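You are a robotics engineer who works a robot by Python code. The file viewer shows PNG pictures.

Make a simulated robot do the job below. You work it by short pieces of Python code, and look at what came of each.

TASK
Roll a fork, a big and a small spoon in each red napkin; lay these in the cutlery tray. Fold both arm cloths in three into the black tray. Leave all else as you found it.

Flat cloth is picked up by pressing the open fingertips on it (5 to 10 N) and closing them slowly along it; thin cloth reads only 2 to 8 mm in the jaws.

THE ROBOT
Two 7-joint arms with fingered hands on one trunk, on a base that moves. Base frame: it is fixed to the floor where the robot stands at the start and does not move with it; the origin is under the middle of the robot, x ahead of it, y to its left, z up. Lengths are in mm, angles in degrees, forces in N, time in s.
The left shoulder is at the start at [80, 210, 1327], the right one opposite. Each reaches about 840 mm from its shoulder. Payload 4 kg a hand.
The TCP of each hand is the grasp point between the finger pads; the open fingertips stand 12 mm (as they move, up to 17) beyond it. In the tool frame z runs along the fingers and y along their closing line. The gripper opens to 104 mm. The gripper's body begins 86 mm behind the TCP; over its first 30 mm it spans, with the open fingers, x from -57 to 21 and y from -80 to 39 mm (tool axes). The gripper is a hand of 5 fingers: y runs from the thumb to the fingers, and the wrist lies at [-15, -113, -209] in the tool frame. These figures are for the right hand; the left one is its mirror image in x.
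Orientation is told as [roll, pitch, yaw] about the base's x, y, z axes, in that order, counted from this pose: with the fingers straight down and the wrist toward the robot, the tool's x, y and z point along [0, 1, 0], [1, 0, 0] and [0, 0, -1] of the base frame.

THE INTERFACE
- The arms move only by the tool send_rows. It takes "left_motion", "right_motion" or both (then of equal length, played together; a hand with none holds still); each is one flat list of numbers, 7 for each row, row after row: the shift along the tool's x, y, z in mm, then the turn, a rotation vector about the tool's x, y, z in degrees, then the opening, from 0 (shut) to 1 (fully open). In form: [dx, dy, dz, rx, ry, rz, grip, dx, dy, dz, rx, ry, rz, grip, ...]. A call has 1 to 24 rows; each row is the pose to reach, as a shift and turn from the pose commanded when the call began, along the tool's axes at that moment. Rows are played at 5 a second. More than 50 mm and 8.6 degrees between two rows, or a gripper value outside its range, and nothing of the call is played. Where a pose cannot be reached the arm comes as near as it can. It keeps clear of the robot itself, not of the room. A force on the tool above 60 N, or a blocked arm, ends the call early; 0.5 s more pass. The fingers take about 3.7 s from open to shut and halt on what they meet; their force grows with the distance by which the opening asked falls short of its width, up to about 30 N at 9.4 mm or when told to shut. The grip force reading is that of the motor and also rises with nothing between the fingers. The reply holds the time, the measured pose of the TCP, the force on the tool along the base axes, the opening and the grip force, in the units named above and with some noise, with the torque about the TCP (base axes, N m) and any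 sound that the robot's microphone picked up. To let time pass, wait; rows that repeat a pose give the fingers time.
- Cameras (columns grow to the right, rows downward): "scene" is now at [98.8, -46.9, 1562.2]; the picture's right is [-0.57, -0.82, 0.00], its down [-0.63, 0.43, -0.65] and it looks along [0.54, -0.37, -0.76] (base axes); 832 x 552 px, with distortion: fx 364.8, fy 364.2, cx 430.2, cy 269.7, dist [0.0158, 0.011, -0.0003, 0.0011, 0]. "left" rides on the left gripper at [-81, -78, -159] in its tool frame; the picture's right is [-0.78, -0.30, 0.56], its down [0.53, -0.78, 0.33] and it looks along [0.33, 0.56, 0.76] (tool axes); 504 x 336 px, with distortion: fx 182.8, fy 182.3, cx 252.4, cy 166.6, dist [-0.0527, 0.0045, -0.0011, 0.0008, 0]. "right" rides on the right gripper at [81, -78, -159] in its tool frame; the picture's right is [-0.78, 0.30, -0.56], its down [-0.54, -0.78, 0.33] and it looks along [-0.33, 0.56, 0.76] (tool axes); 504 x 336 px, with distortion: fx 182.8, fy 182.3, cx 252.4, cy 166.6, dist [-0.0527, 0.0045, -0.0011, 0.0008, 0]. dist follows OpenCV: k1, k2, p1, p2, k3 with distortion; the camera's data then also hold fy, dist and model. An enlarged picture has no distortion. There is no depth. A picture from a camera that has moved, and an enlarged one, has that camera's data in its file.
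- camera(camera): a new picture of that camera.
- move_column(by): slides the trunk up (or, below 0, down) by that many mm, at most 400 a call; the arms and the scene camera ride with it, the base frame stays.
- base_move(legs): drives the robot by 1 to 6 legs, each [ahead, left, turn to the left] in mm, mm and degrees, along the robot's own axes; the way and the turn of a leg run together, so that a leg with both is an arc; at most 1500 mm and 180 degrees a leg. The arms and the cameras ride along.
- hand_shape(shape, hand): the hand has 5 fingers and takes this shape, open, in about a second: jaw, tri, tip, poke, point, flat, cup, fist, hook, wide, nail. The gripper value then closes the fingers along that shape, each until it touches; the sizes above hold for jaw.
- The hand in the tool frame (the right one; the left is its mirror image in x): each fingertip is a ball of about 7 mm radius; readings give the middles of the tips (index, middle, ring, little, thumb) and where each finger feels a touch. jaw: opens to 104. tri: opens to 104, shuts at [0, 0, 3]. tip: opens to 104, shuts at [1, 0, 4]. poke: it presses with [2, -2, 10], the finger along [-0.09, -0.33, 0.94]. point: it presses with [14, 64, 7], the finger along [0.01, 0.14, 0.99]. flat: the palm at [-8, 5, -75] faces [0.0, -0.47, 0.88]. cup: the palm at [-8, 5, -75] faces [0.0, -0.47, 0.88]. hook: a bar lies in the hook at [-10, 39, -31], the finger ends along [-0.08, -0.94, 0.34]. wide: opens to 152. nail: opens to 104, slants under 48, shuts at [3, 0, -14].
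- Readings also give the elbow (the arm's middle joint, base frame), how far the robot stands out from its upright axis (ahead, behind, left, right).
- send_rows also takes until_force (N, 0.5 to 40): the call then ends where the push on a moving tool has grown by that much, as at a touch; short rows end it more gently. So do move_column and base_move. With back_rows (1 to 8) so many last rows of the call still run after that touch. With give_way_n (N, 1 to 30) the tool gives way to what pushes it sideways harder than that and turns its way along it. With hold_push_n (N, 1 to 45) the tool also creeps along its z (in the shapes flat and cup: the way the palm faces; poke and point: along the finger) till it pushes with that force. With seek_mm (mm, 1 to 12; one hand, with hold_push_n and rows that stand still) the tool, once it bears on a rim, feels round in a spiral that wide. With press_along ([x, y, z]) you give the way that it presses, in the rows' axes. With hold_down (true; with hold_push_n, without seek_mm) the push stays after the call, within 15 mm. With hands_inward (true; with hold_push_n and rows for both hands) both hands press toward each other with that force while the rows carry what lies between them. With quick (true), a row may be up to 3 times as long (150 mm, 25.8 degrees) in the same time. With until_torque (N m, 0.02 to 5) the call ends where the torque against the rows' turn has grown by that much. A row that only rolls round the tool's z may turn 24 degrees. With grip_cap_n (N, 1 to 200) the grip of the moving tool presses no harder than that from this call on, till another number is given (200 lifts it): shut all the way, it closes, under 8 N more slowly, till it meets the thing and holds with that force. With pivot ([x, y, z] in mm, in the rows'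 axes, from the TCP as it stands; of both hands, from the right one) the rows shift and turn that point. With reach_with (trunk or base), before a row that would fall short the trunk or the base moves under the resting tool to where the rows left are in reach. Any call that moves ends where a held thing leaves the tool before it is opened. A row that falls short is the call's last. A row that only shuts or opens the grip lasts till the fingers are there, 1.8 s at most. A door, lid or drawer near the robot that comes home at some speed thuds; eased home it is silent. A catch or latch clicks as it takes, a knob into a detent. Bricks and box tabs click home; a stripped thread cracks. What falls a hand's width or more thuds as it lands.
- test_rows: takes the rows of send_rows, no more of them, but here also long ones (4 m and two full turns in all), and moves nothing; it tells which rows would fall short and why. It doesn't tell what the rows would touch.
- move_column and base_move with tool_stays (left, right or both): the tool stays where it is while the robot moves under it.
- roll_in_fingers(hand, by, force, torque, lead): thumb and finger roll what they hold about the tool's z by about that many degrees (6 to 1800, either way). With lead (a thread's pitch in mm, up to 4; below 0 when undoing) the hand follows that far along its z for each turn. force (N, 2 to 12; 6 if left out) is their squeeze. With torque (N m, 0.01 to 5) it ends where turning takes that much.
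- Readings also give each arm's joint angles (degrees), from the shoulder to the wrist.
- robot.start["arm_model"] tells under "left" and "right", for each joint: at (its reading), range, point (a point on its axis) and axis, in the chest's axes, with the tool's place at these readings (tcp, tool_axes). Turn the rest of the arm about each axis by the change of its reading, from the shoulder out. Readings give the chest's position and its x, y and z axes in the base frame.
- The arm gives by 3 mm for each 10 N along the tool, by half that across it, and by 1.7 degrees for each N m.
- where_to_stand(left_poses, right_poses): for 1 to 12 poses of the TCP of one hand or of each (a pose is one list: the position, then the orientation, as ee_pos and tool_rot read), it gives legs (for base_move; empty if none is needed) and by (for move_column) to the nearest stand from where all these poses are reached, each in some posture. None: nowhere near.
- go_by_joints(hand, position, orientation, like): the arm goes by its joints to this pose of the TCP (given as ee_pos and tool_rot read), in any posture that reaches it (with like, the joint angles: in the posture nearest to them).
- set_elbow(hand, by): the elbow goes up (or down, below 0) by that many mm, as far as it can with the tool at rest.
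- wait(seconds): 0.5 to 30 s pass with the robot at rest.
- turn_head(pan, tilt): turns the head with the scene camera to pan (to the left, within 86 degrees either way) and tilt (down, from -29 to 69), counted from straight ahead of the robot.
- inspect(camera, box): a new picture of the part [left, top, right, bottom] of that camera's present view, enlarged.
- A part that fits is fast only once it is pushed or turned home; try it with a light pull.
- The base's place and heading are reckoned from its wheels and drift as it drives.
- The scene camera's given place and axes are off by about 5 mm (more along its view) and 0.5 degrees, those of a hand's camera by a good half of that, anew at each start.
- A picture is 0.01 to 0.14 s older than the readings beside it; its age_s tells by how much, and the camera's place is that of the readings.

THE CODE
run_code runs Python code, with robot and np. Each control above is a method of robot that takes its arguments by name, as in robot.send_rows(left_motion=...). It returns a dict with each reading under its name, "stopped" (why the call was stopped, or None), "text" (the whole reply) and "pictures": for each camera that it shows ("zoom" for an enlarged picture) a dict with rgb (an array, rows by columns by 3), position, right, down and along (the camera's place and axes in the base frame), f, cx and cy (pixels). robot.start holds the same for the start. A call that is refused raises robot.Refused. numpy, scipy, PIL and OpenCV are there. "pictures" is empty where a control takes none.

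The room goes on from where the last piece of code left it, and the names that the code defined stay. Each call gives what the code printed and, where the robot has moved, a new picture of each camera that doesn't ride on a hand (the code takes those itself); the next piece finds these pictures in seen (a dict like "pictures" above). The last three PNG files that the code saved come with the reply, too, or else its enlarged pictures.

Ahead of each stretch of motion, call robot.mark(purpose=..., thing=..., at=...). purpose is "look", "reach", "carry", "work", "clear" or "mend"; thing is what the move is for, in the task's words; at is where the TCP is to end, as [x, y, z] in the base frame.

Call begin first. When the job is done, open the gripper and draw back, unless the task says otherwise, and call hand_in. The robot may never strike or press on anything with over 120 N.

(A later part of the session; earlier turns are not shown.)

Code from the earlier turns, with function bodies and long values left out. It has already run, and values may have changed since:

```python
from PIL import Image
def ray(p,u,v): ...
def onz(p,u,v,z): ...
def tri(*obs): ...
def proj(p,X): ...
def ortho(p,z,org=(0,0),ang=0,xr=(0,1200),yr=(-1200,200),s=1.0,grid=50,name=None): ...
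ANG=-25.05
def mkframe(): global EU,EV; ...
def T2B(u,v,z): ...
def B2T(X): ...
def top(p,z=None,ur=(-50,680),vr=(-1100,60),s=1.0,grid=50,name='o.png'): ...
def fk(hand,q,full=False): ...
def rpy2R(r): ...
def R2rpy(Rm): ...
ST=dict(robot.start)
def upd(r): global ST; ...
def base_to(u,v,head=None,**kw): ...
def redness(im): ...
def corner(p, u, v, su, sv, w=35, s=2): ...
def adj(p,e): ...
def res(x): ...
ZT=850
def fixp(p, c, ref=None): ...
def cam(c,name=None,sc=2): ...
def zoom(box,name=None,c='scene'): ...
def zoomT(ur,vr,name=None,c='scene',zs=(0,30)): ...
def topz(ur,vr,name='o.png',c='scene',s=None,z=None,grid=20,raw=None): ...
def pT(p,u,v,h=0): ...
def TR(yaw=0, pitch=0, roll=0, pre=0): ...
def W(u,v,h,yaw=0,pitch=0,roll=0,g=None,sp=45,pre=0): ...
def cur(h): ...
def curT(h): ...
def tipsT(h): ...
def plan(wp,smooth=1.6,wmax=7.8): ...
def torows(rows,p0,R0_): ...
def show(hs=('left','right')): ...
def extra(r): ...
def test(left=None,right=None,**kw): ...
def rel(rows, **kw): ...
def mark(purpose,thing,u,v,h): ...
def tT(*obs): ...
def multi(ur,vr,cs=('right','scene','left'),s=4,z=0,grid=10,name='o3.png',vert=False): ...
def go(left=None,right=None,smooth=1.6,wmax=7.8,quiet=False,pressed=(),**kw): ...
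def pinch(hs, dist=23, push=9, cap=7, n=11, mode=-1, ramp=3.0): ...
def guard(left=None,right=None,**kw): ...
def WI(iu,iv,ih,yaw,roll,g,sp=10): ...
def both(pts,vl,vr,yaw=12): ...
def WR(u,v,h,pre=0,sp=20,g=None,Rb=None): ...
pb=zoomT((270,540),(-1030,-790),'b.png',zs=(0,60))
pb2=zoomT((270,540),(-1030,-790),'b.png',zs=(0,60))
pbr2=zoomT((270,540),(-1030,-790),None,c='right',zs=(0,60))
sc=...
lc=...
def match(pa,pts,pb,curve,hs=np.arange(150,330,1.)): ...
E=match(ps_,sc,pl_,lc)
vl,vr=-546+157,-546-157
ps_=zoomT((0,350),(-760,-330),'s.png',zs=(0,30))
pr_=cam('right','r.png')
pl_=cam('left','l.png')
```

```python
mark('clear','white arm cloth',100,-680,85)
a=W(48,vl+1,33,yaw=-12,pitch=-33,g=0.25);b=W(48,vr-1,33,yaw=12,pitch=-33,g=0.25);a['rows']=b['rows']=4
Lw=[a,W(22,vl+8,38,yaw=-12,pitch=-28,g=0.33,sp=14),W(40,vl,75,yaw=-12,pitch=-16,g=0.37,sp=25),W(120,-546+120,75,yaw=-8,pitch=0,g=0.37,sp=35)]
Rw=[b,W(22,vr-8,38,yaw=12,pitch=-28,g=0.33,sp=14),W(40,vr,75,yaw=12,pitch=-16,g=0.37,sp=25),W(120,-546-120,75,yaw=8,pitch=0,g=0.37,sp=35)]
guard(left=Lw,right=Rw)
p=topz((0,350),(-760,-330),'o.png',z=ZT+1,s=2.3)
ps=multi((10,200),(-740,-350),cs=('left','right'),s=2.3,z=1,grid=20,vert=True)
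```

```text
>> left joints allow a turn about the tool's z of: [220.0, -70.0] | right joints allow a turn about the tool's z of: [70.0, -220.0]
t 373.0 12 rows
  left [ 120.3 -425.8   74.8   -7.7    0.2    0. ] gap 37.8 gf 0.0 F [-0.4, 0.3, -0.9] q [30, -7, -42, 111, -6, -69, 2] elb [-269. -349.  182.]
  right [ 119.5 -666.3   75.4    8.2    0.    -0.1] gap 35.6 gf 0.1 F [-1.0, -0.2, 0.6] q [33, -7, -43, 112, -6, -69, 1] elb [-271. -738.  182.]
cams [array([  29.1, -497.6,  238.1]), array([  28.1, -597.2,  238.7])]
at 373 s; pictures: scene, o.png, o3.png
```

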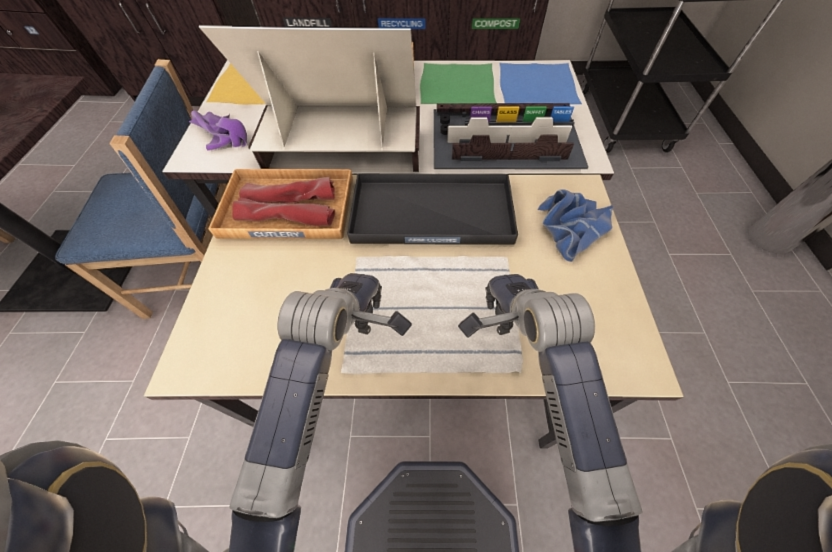

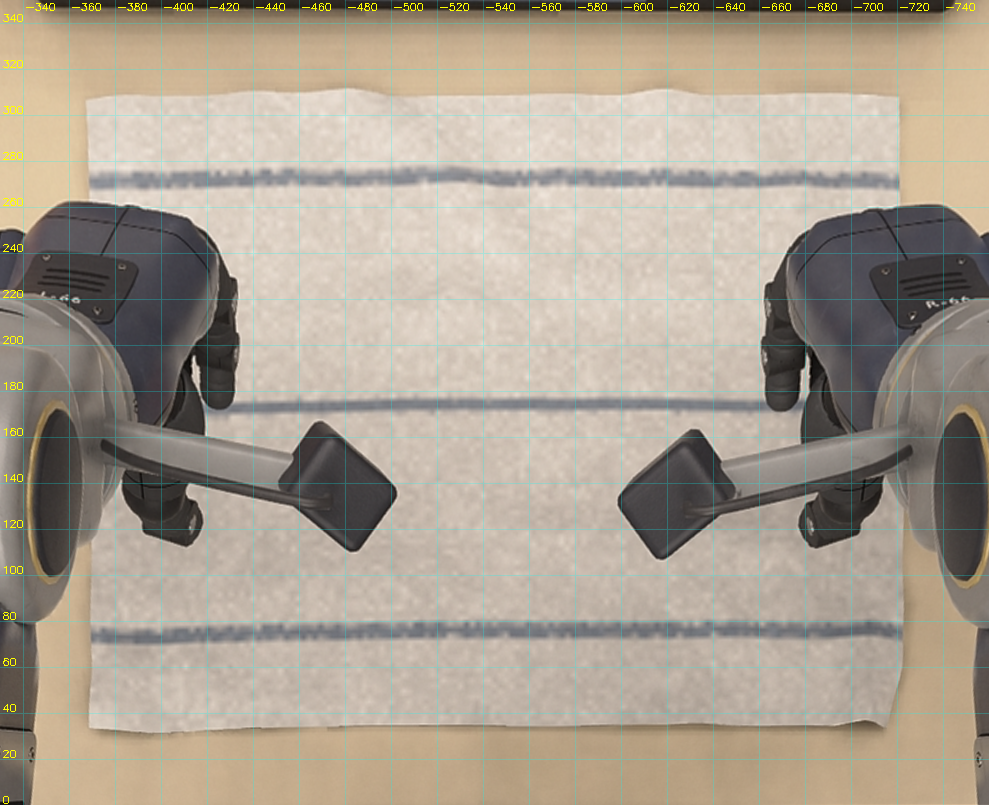

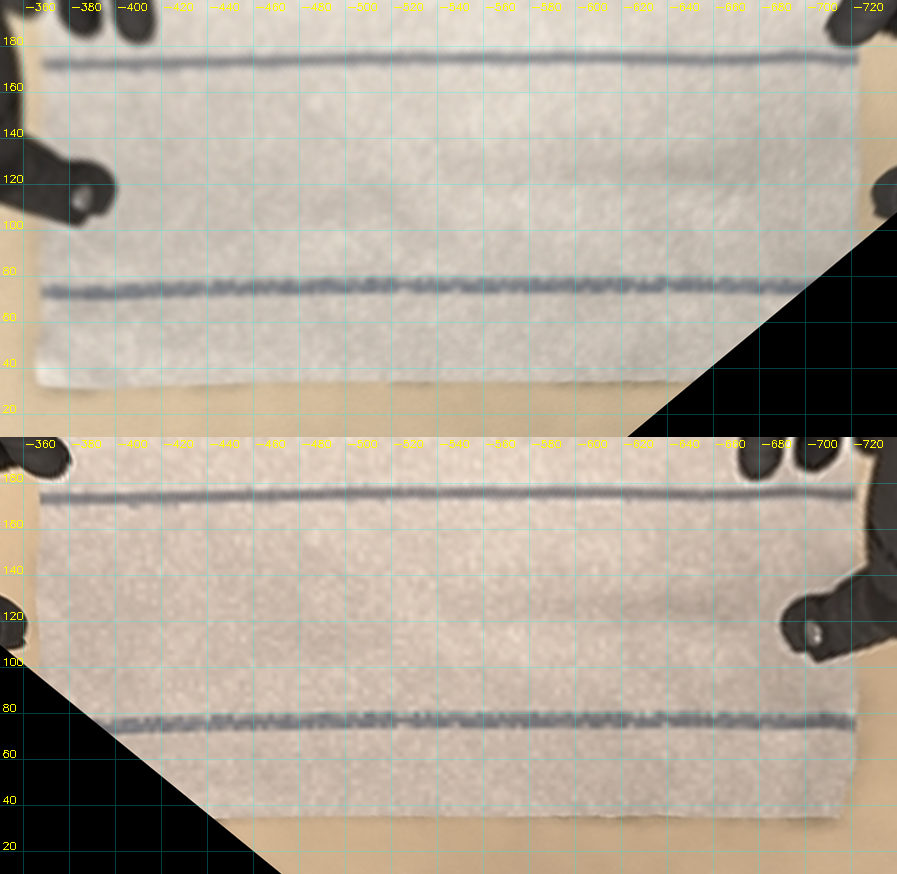

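```python
vl,vr=-545+125,-545-125
mark('reach','white arm cloth',123,vr,13)
guard(**both([(121,40,123,40,0.8,25),(121,13.5,123,13.5,0.8,14)],vl,vr,yaw=4))
print(tipsT('left'),tipsT('right'))
mark('work','white arm cloth',123,vr,12)
pinch(('left','right'),mode=0,ramp=1.5,n=10,push=9,cap=8)
pr_=zoomT((60,190),(-720,-600),'r.png',c='right',zs=(0,40));pl_=zoomT((60,190),(-490,-370),'l.png',c='left',zs=(0,40))
```

```text
>> left joints allow a turn about the tool's z of: [210.0, -90.0] | right joints allow a turn about the tool's z of: [90.0, -210.0]
t 375.0 5 rows
  left [ 121.5 -420.2   13.6   -4.5    0.8   -0.2] gap 37.8 gf 0.1 F [-0.6, 0.1, 0.6] q [31, -10, -39, 102, -8, -58, 4] elb [-284. -359.  185.]
  right [ 123.5 -669.5   13.5    4.     0.7    0.1] gap 37.2 gf 0.1 F [-1.2, 0.8, 2.0] q [33, -10, -41, 101, -9, -57, 5] elb [-283. -730.  185.]
[[ 146.5 -427.7    9.5]
 [ 148.2 -411.4    9.2]
 [ 150.3 -393.9   12.4]
 [ 154.1 -380.7   25.3]
 [  94.6 -418.    10.6]] [[ 148.5 -662.9    9.1]
 [ 150.4 -678.5    9. ]
 [ 151.3 -695.7   13.1]
 [ 154.8 -710.3   25. ]
 [  96.8 -671.3   10.9]]
  >> left_mean force: [-0.69, -0.26, 6.96] | right_mean force: [-0.48, 0.2, 6.44] | left joints allow a turn about the tool's z of: [210.0, -90.0] | right joints allow a turn about the tool's z of: [90.0, -210.0]
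t 376.1
  left [ 122.  -420.3   12.3   -4.5   -0.1   -0.3] gap 37.8 gf 0.0 F [-1.0, -0.4, 10.1] q [31, -10, -39, 101, -8, -56, 3] elb [-286. -360.  186.]
  right [ 123.5 -669.7   12.9    4.     0.1    0.1] gap 37.8 gf 0.0 F [0.0, 0.5, 8.9] q [33, -10, -41, 101, -9, -56, 4] elb [-284. -730.  185.]
  >> left joints allow a turn about the tool's z of: [210.0, -90.0] | right joints allow a turn about the tool's z of: [90.0, -210.0]
  left [ 122.3 -420.5   12.5   -4.5    1.5   -0.1] gap 0.0 gf 8.3 F [-1.0, -1.5, 8.8] q [31, -9, -40, 101, -8, -59, 4] elb [-279. -356.  184.]
  right [ 123.3 -669.6   12.6    4.     1.8    0.2] gap 0.0 gf 7.9 F [-0.1, 1.1, 9.2] q [32, -8, -42, 100, -8, -59, 6] elb [-276. -735.  183.]
left [[-7.6, 4.1, 3.6], [11.1, 7.5, 4.0], [27.7, -0.5, 0.7], [42.6, 1.6, -12.0], [3.3, -10.4, 2.5]]
right [[4.9, 4.0, 3.7], [-9.9, 4.3, 4.3], [-28.1, -1.0, 0.9], [-41.9, 1.7, -12.0], [0.8, -10.8, 2.8]]
at 381 s; pictures: scene, r.png, l.png
```

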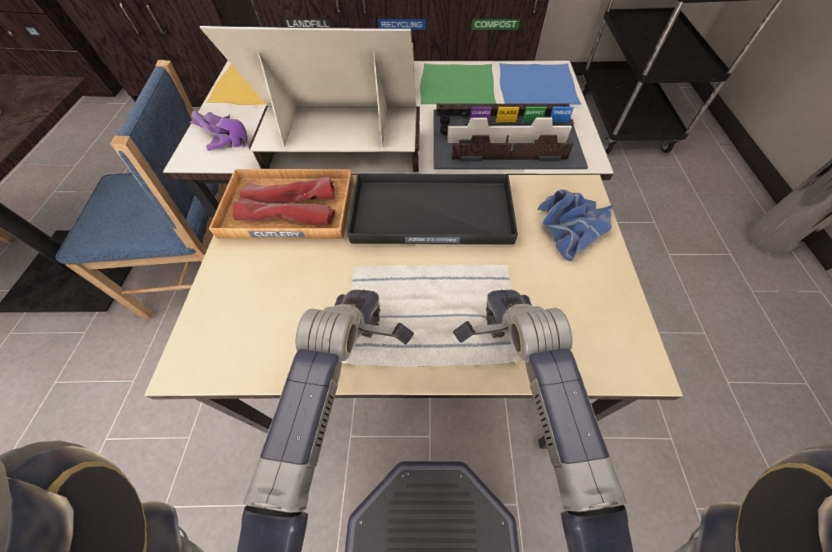

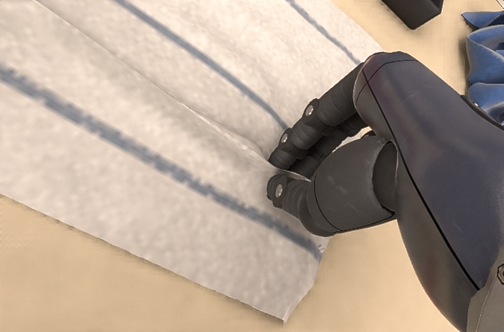

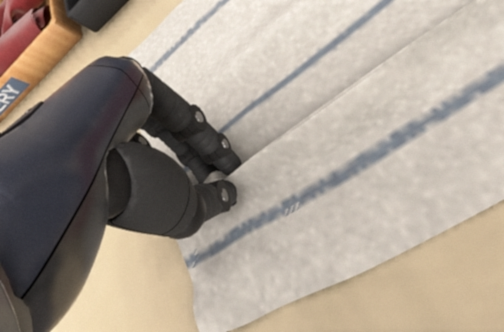

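```python
mark('carry','white arm cloth',300,vr,240)
guard(**both([(125,45,126,45,0,18),(160,130,160,130,-10,30),(230,215,230,215,-20,32),(310,240,310,240,-22,28)],vl+1,vr-1,yaw=4),pressed=('left','right'),grip_cap_n=12)
print(ST['left_fingertips'],ST['right_fingertips'])
ps_=zoomT((270,360),(-740,-350),'s.png',zs=(20,280))
pr_=cam('right','r.png');pl_=cam('left','l.png')
```

```text
>> left joints allow a turn about the tool's z of: [200.0, -180.0] | right joints allow a turn about the tool's z of: [180.0, -200.0]
t 383.7 13 rows
  left [ 309.3 -418.1  239.6   -3.8  -22.     0. ] gap 0.0 gf 12.4 F [-2.1, -3.0, -1.3] q [21, 32, -40, 99, 2, -67, 22] elb [ -88. -272.  215.]
  right [ 308.9 -670.3  242.9    4.   -22.3   -0.2] gap 0.0 gf 12.1 F [-0.7, 1.0, -0.3] q [22, 33, -41, 99, 2, -68, 23] elb [ -85. -823.  218.]
[[-7.6, 4.1, 3.6], [12.8, 6.1, 4.0], [27.7, -0.5, 0.7], [42.6, 1.6, -12.0], [3.1, -8.0, 3.6]] [[4.9, 4.5, 4.3], [-11.2, 3.4, 3.4], [-28.1, -1.0, 0.9], [-41.9, 1.7, -12.0], [1.1, -7.5, 2.4]]
at 385 s; pictures: scene, s.png, r.png, l.png
```

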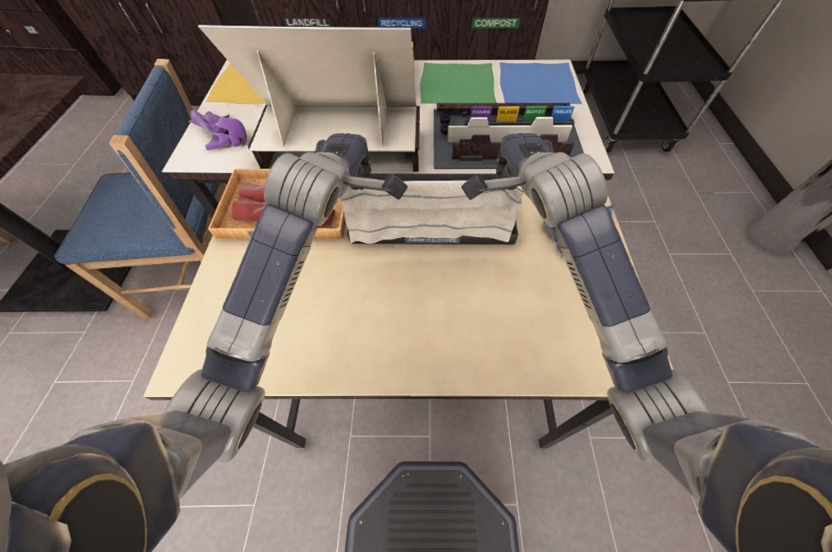

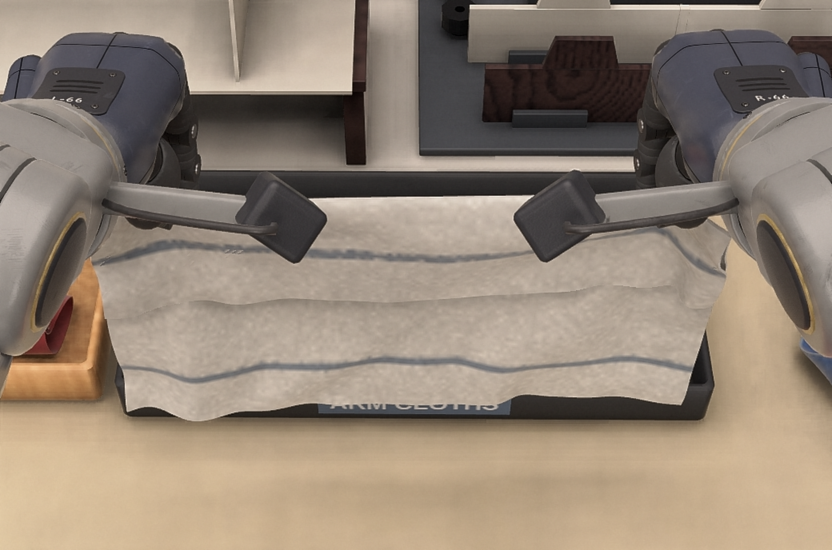

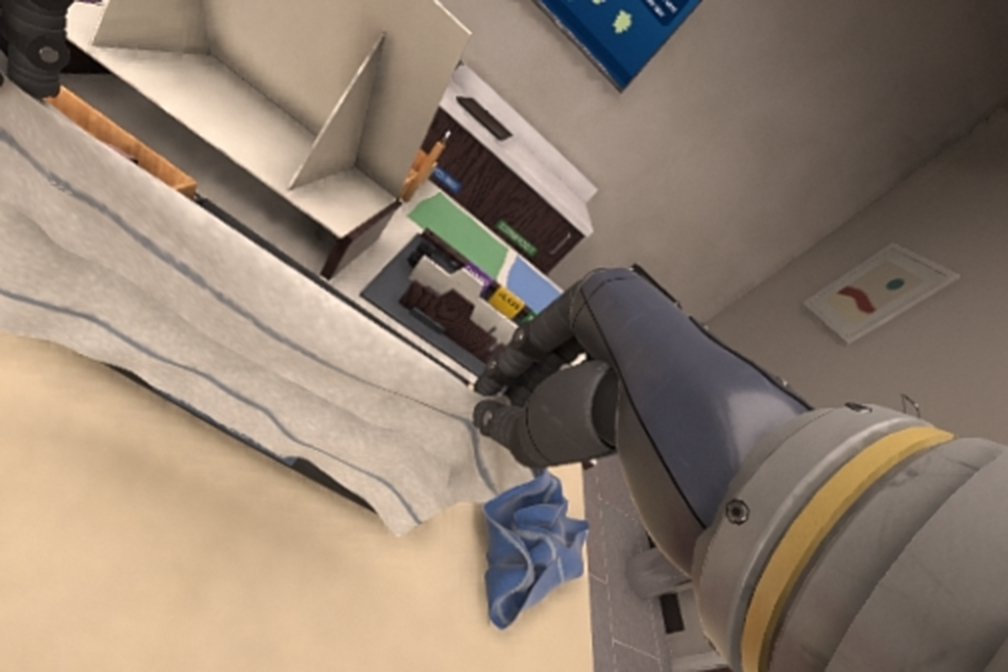

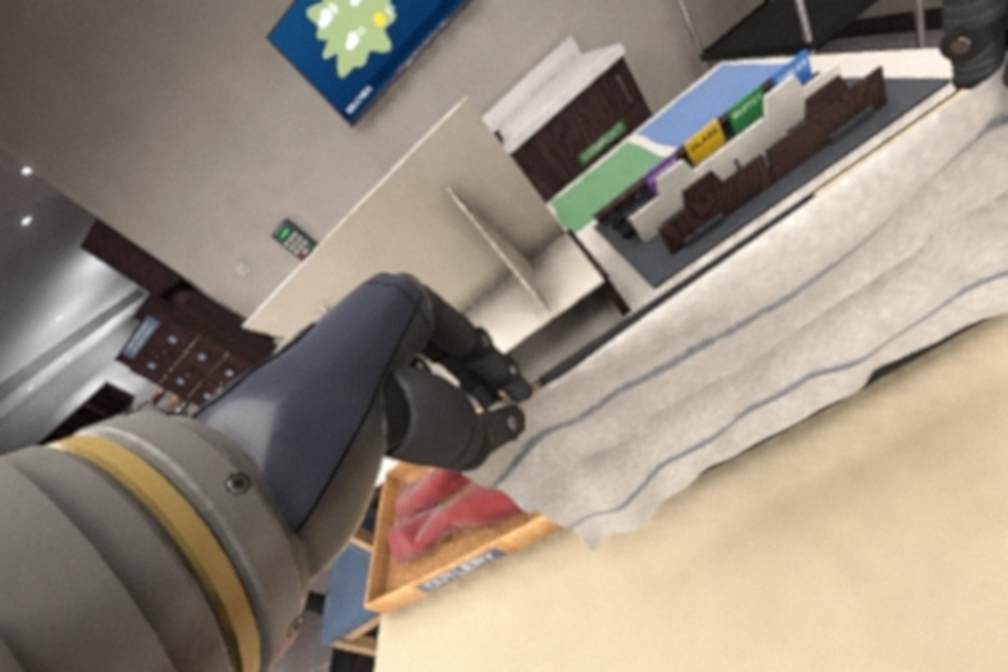

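```python
print('BL',tT((ps_,126,412),(pl_,593/2,548/2)));print('BR',tT((ps_,682,404),(pr_,399/2,536/2)))
print('stripe L',tT((ps_,122,367),(pl_,570/2,528/2)));print('stripe R',tT((ps_,690,368),(pr_,418/2,523/2)))
print('flap L',tT((ps_,106,318),(pl_,506/2,500/2)));
mark('carry','white arm cloth',420,vr,240)
base_to(-192,-545,head=ANG);show()
ps_=zoomT((380,470),(-760,-330),'s.png',zs=(0,280))
pr_=cam('right','r.png');pl_=cam('left','l.png')
```

```text
BL (array([ 301.9, -365.8,   64.2]), [0.6, 0.6])
BR (array([ 307.7, -711.1,   65.1]), [1.6, 1.6])
stripe L (array([ 303. , -370.8,  106.6]), [0.4, 0.4])
stripe R (array([ 305.3, -708.7,  102.4]), [2.0, 2.0])
flap L (array([ 289.3, -373.5,  178.5]), [9.2, 9.2])
base [-193.8 -544.     0. ] -24.7 None
  left [ 417.4 -416.2  239.4   -3.6  -21.9   -0. ] gap 0.0 gf 11.8 F [-1.6, -2.4, -0.9] q [21, 32, -40, 99, 2, -67, 22] elb [  19. -271.  215.]
  right [ 417.4 -668.8  242.2    4.2  -22.2   -0.2] gap 0.0 gf 12.1 F [-0.4, 1.7, -0.5] q [22, 33, -41, 99, 2, -68, 23] elb [  22. -822.  217.]
at 388 s; pictures: scene, s.png, r.png, l.png
```

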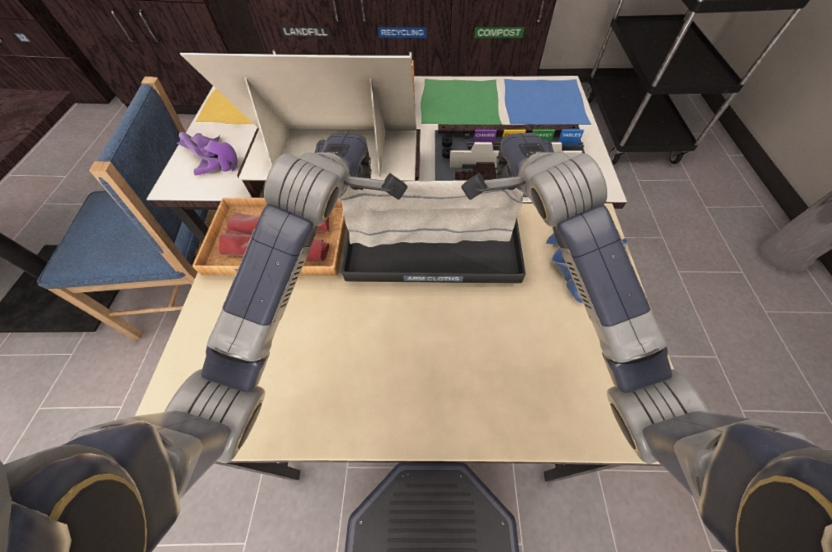

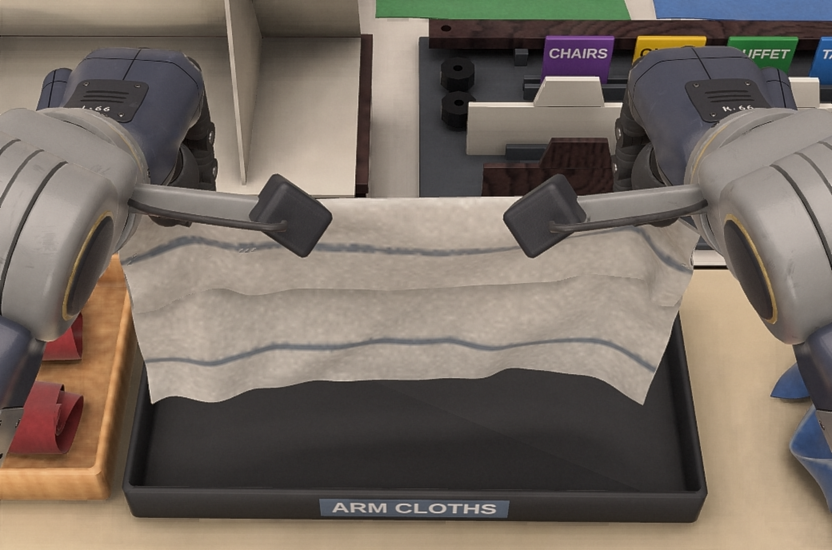

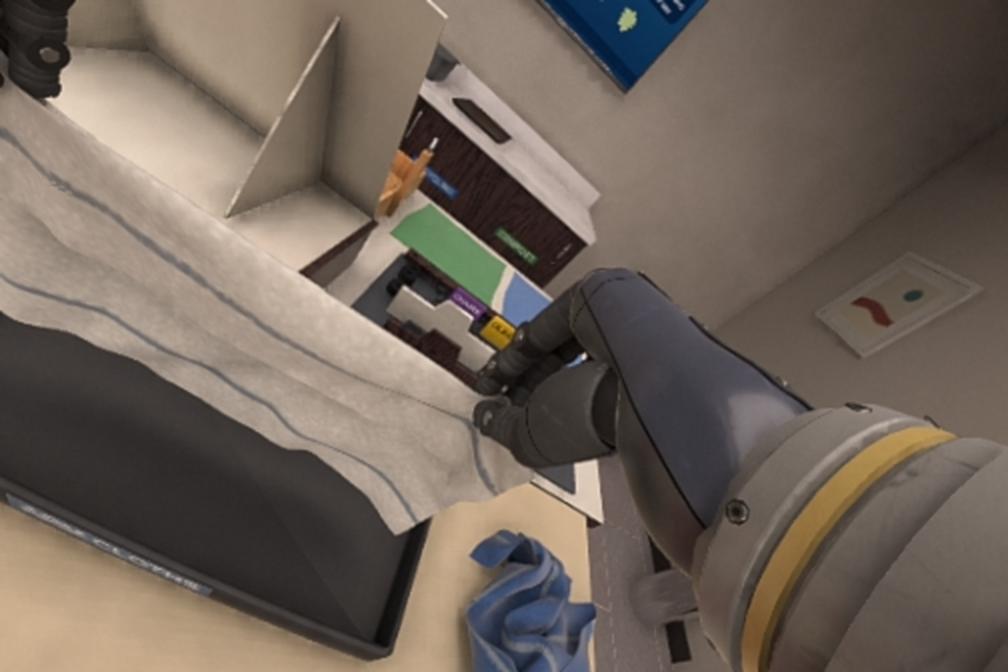

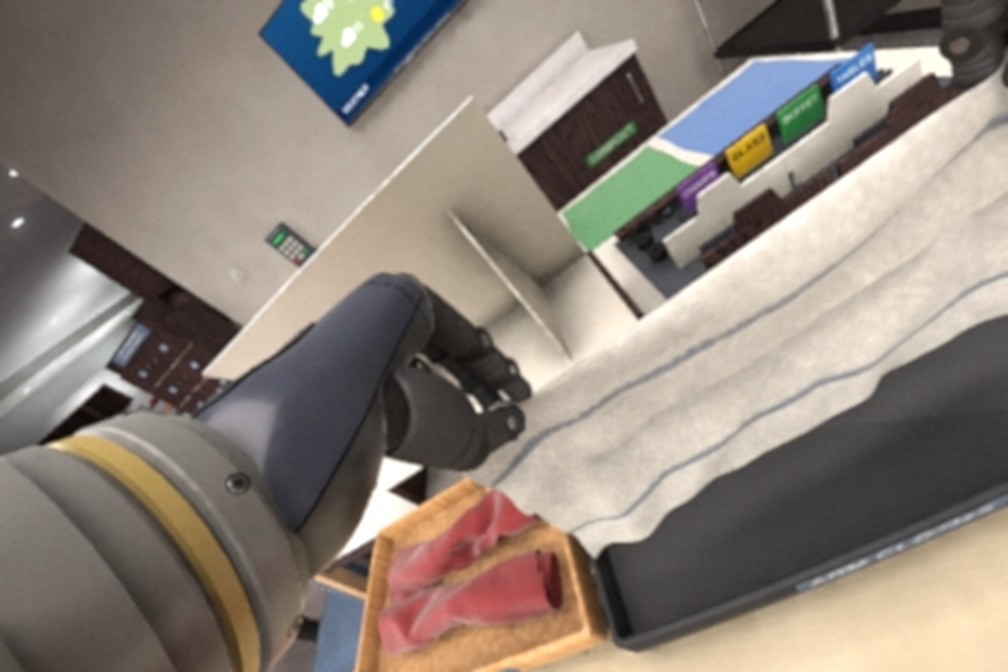

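```python
print('tray',pT(ps_,127,492,36),pT(ps_,706,495,36))
vl,vr=-545+124,-545-129
mark('work','white arm cloth',546,vr,100)
guard(**both([(436,190,436,190,-22,22),(462,166,462,166,-22,16),(546,100,546,100,-22,18)],vl,vr,yaw=4))
ps_=zoomT((340,560),(-760,-330),'s.png',zs=(0,130))
ps=multi((400,560),(-750,-340),cs=('scene','left','right'),s=2.3,z=6,grid=20,vert=True)
```

```text
tray [ 346.  -350.7  886. ] [ 345.8 -742.6  886. ]
  >> left joints allow a turn about the tool's z of: [20.0, -70.0] | right joints allow a turn about the tool's z of: [70.0, -20.0]
t 391.1 13 rows
  left [ 545.9 -421.2  100.4   -4.2  -22.2    0.1] gap 0.0 gf 11.7 F [-2.6, -1.5, -0.3] q [9, 43, -37, 50, 0, -31, 28] elb [  76. -292.  248.]
  right [ 546.4 -673.8  100.2    4.2  -22.3   -0.2] gap 0.0 gf 11.5 F [-0.4, 1.5, 0.3] q [11, 43, -38, 50, 1, -31, 28] elb [  76. -802.  248.]
cams [array([ -78.4, -539.9,  696. ]), array([ 403.8, -494.7,  220.5]), array([ 404.9, -602.2,  220.2])]
at 392 s; pictures: scene, s.png, o3.png
```

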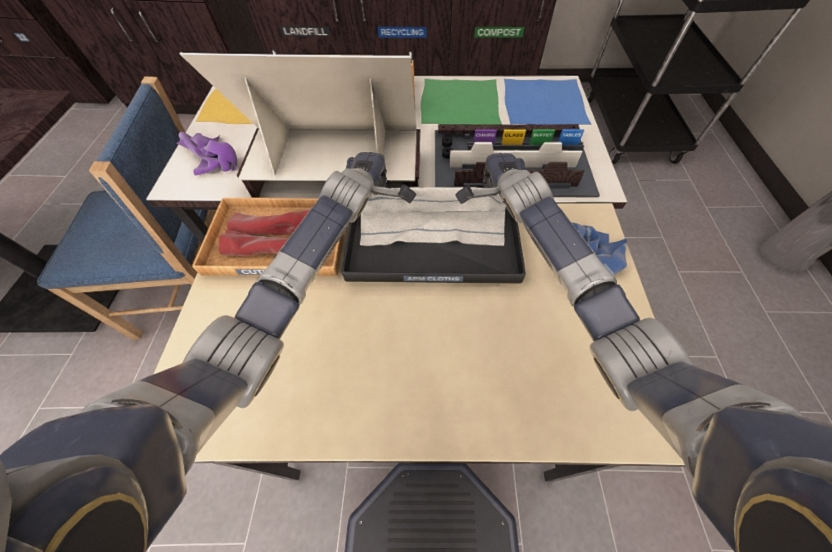

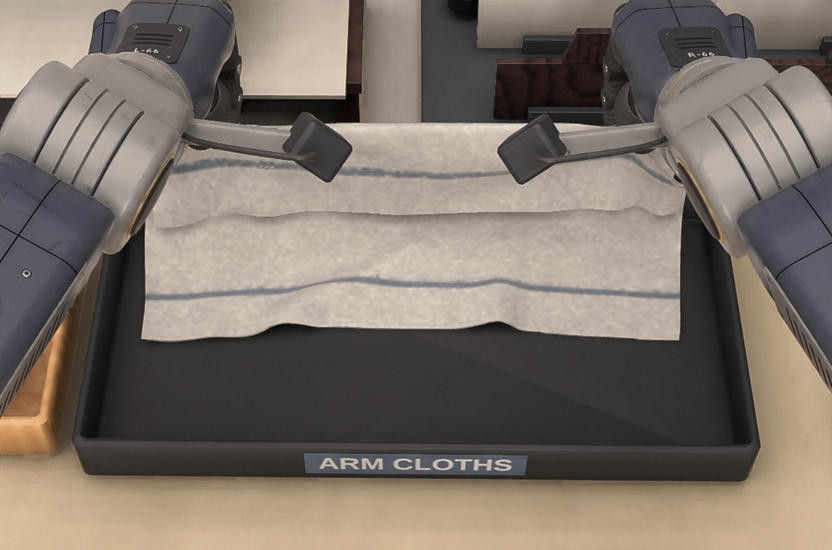

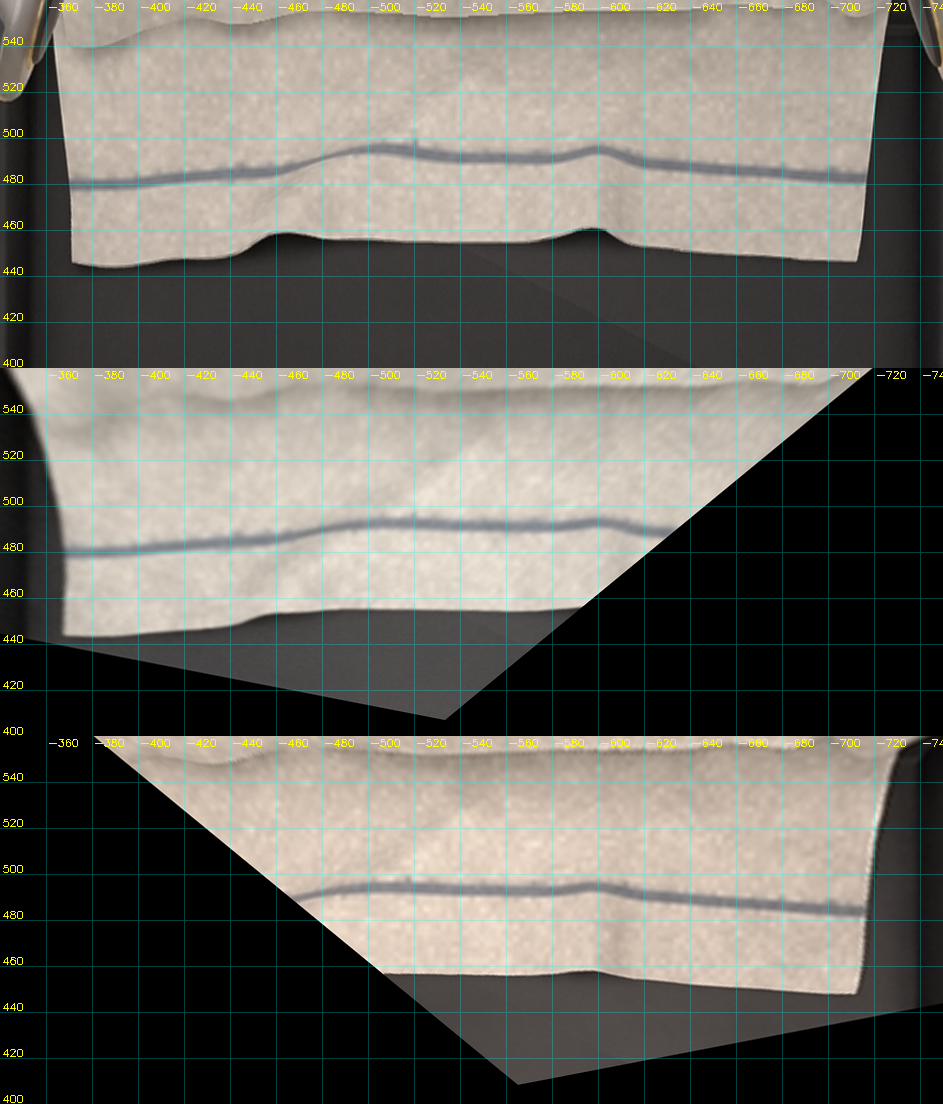

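```python
mark('work','white arm cloth',460,vr,27)
guard(**both([(544,82,544,82,-22,12),(528,68,528,68,-24,14),(495,49,495,49,-27,16),(460,27,460,27,-30,14)],vl,vr,yaw=4))
ps_=zoomT((340,560),(-760,-330),'s.png',zs=(0,60))
ps=multi((400,560),(-750,-340),cs=('scene','left','right'),s=2.3,z=12,grid=20,vert=True)
```

```text
>> left joints allow a turn about the tool's z of: [140.0, -140.0] | right joints allow a turn about the tool's z of: [140.0, -140.0]
t 393.9 10 rows
  left [ 459.8 -421.2   27.2   -3.8  -29.9    0.2] gap 0.0 gf 11.9 F [-1.3, -1.5, 0.1] q [10, 20, -29, 62, -31, -17, 44] elb [ -31. -310.  189.]
  right [ 459.1 -673.4   27.4    3.9  -29.8    0.3] gap 0.0 gf 11.8 F [0.0, 0.2, -1.7] q [12, 20, -30, 62, -28, -16, 42] elb [ -32. -783.  189.]
cams [array([ -80. , -540. ,  696.1]), array([ 303.3, -495. ,  127.9]), array([ 303.1, -603.3,  129.3])]
at 394 s; pictures: scene, s.png, o3.png
```

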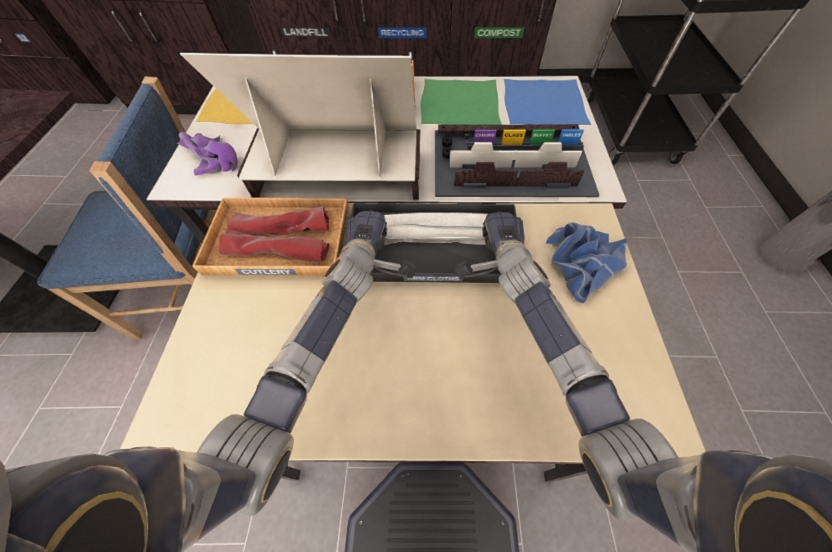

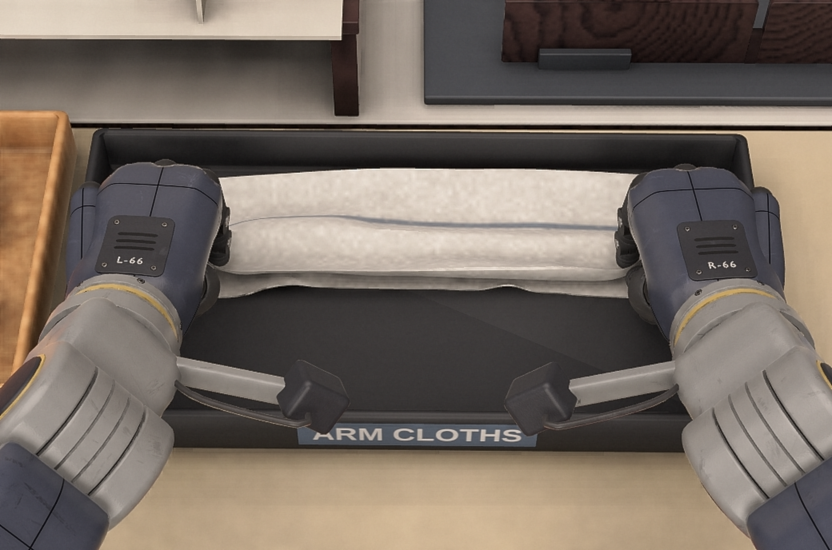

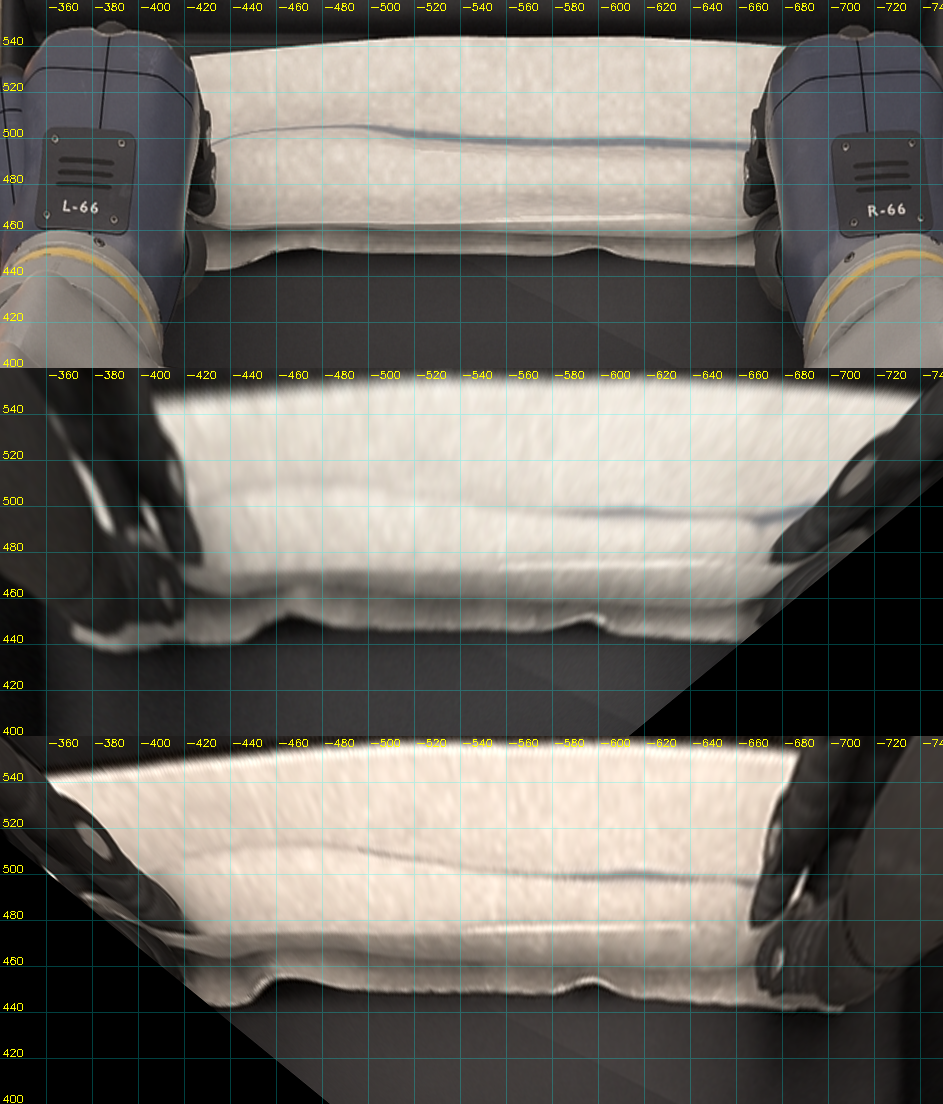

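```python
mark('clear','white arm cloth',370,vr,130)
a=W(456,vl,32,yaw=-4,pitch=-30,g=0.22);b=W(456,vr,32,yaw=4,pitch=-30,g=0.22);a['rows']=b['rows']=4
Lw=[a,W(432,vl,48,yaw=-4,pitch=-28,g=0.3,sp=14),W(400,vl+10,95,yaw=-4,pitch=-20,g=0.37,sp=30),W(350,vl+20,135,yaw=-6,pitch=-8,g=0.37,sp=35)]
Rw=[b,W(432,vr,48,yaw=4,pitch=-28,g=0.3,sp=14),W(400,vr-20,95,yaw=4,pitch=-20,g=0.37,sp=30),W(350,vr-70,135,yaw=4,pitch=-8,g=0.37,sp=35)]
guard(left=Lw,right=Rw)
ps_=zoomT((420,560),(-750,-340),'s.png',zs=(0,40))
ps=multi((400,560),(-750,-340),cs=('scene','left','right'),s=2.3,z=12,grid=20,vert=True)
pr_=zoomT((270,540),(-1030,-790),'r.png',c='right',zs=(0,60))
```

```text
>> left joints allow a turn about the tool's z of: [190.0, -180.0] | right joints allow a turn about the tool's z of: [190.0, -190.0]
t 396.8 12 rows
  left [ 349.8 -400.3  135.5   -6.2   -7.9    0. ] gap 39.4 gf 0.1 F [-2.4, -0.8, -0.9] q [24, 19, -38, 100, 5, -70, 10] elb [ -46. -291.  188.]
  right [ 350.3 -744.6  135.4    4.1   -7.9    0.1] gap 36.6 gf 0.0 F [-0.7, 0.6, -0.2] q [35, 18, -39, 100, 10, -69, 4] elb [ -55. -809.  187.]
cams [array([ -80.1, -540.2,  695.9]), array([ 238.6, -472.3,  285.7]), array([ 242.8, -671.1,  286.4])]
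at 397 s; pictures: scene, s.png, o3.png, r.png
```

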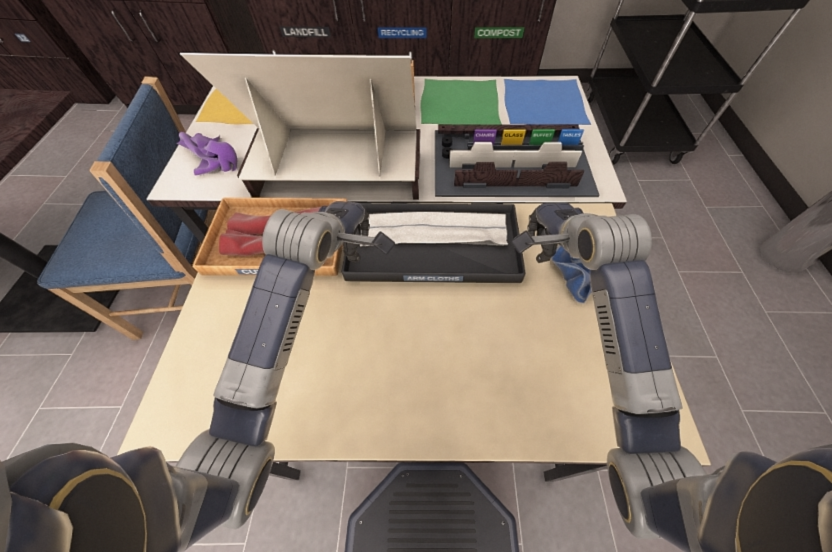

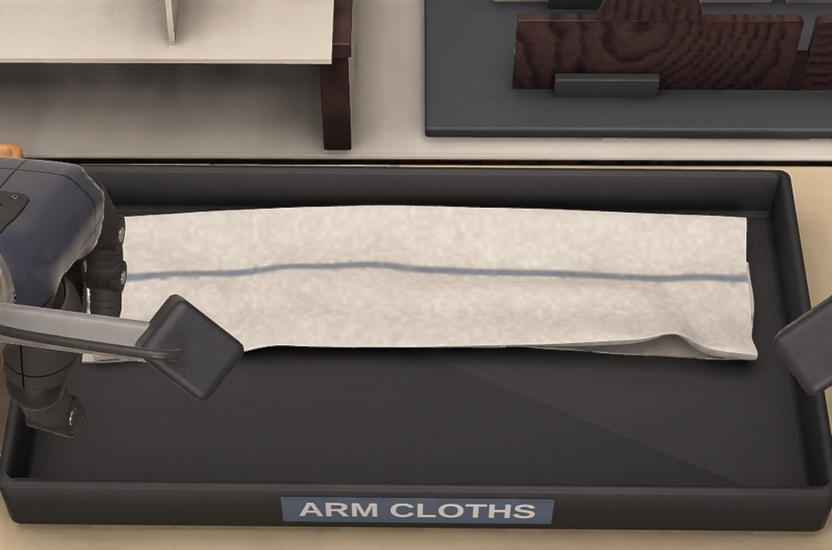

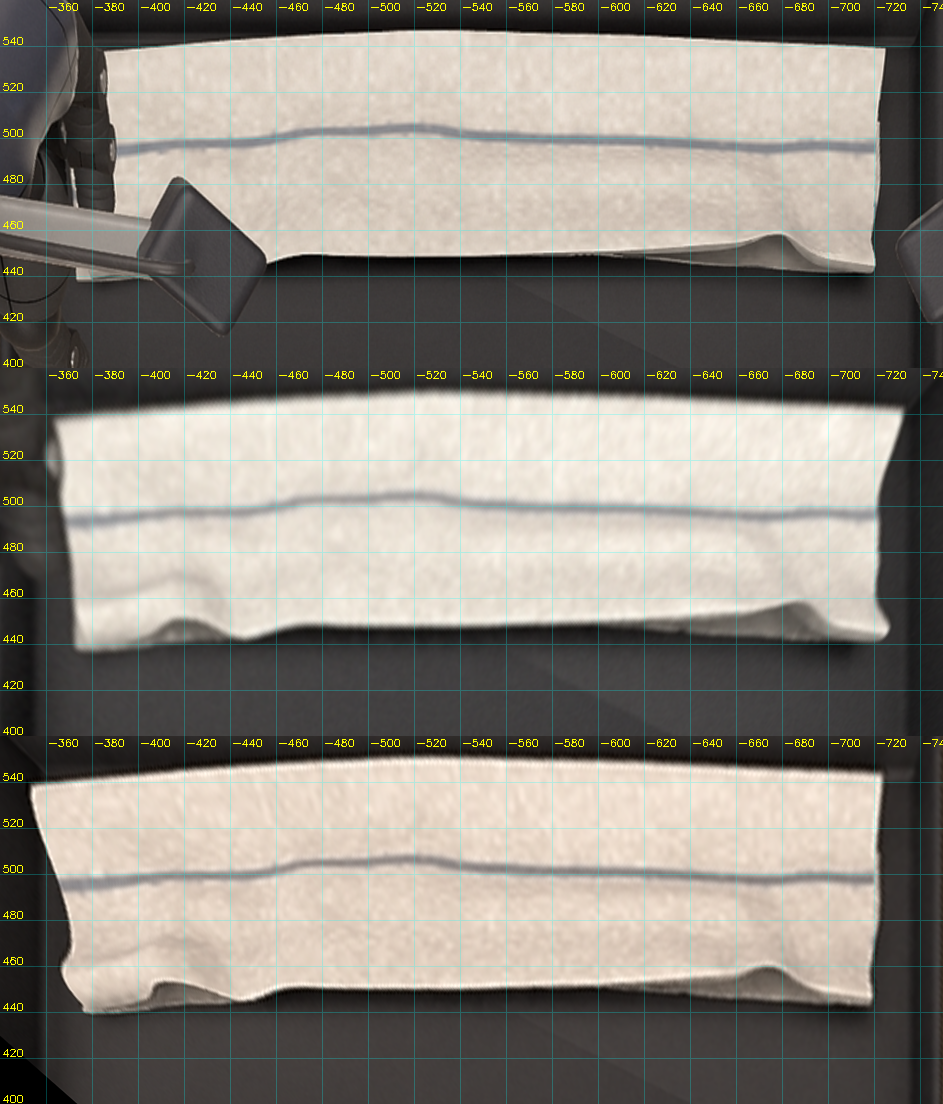

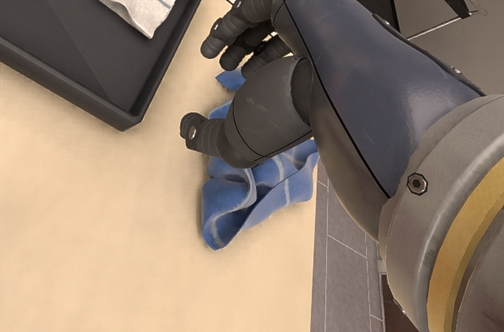

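```python
print('P1',tT((pb,101,219),(pb2,151,223)))
print('P2',tT((pb,390,172),(pb2,472,176)))
print('P3',tT((pb,490,197),(pb2,554,197)))
print('loop top',tT((pb,240,117),(pb2,275,111)))
print('bend',tT((pb,157,297),(pb2,170,303)))
ims=[top(p_,ZT+2,(420,560),(-920,-790),4,10,None) for p_ in (pb,pb2,pbr2)]
Image.fromarray(np.hstack(ims)).save('o3.png');print([B2T(p_['position'])-[0,0,ZT] for p_ in (pb,pb2,pbr2)])
```

```text
P1 (array([ 457.9, -815.6,   -0.6]), [0.4, 0.4])
P2 (array([ 485.6, -971.3,    1.3]), [0.2, 0.2])
P3 (array([  457.9, -1000.9,    15.1]), [0.5, 0.5])
loop top (array([ 482.2, -868.5,   47. ]), [0.0, 0.0])
bend (array([ 400.1, -818. ,   10.1]), [1.0, 1.0])
[array([-114. , -290.1,  696.3]), array([-187.2, -673.6,  696.3]), array([ 181.6, -940.4,  288.5])]
at 397 s; pictures: o3.png
```

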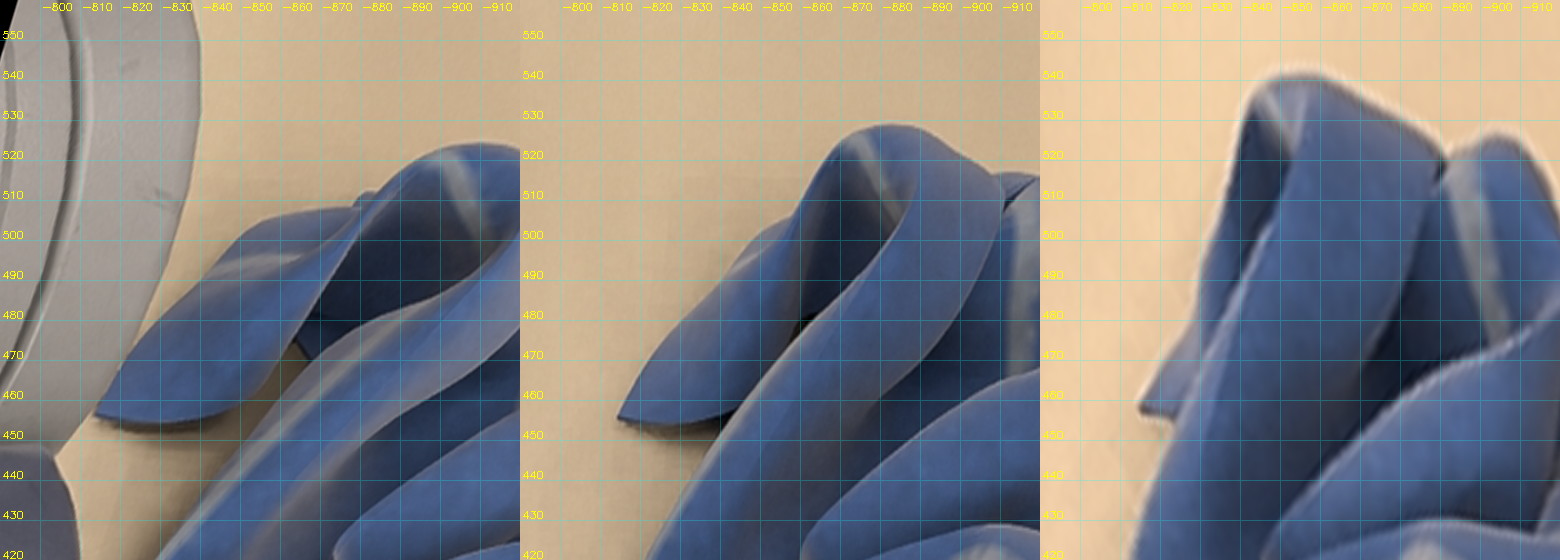

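```python
ims=[top(p_,ZT+15,(360,520),(-1030,-920),4.5,10,None) for p_ in (pb,pb2,pbr2)]
Image.fromarray(np.hstack(ims)).save('o3.png')
Image.fromarray(pbr2['rgb']).resize((1008,664),Image.LANCZOS).save('r.png')
print('E',tT((pb,517,322),(pb2,538,320)),'mid stripe',tT((pb,420,310),(pb2,415,312)),'mid stripe low',tT((pb,461,362),(pb2,464,372)))
```

```text
E (array([ 381.3, -978.1,   16.9]), [1.3, 1.3]) mid stripe (array([ 374.9, -919.2,   32.7]), [0.5, 0.5]) mid stripe low (array([ 357.6, -942.5,   14. ]), [1.3, 1.3])
at 397 s; pictures: o3.png, r.png
```

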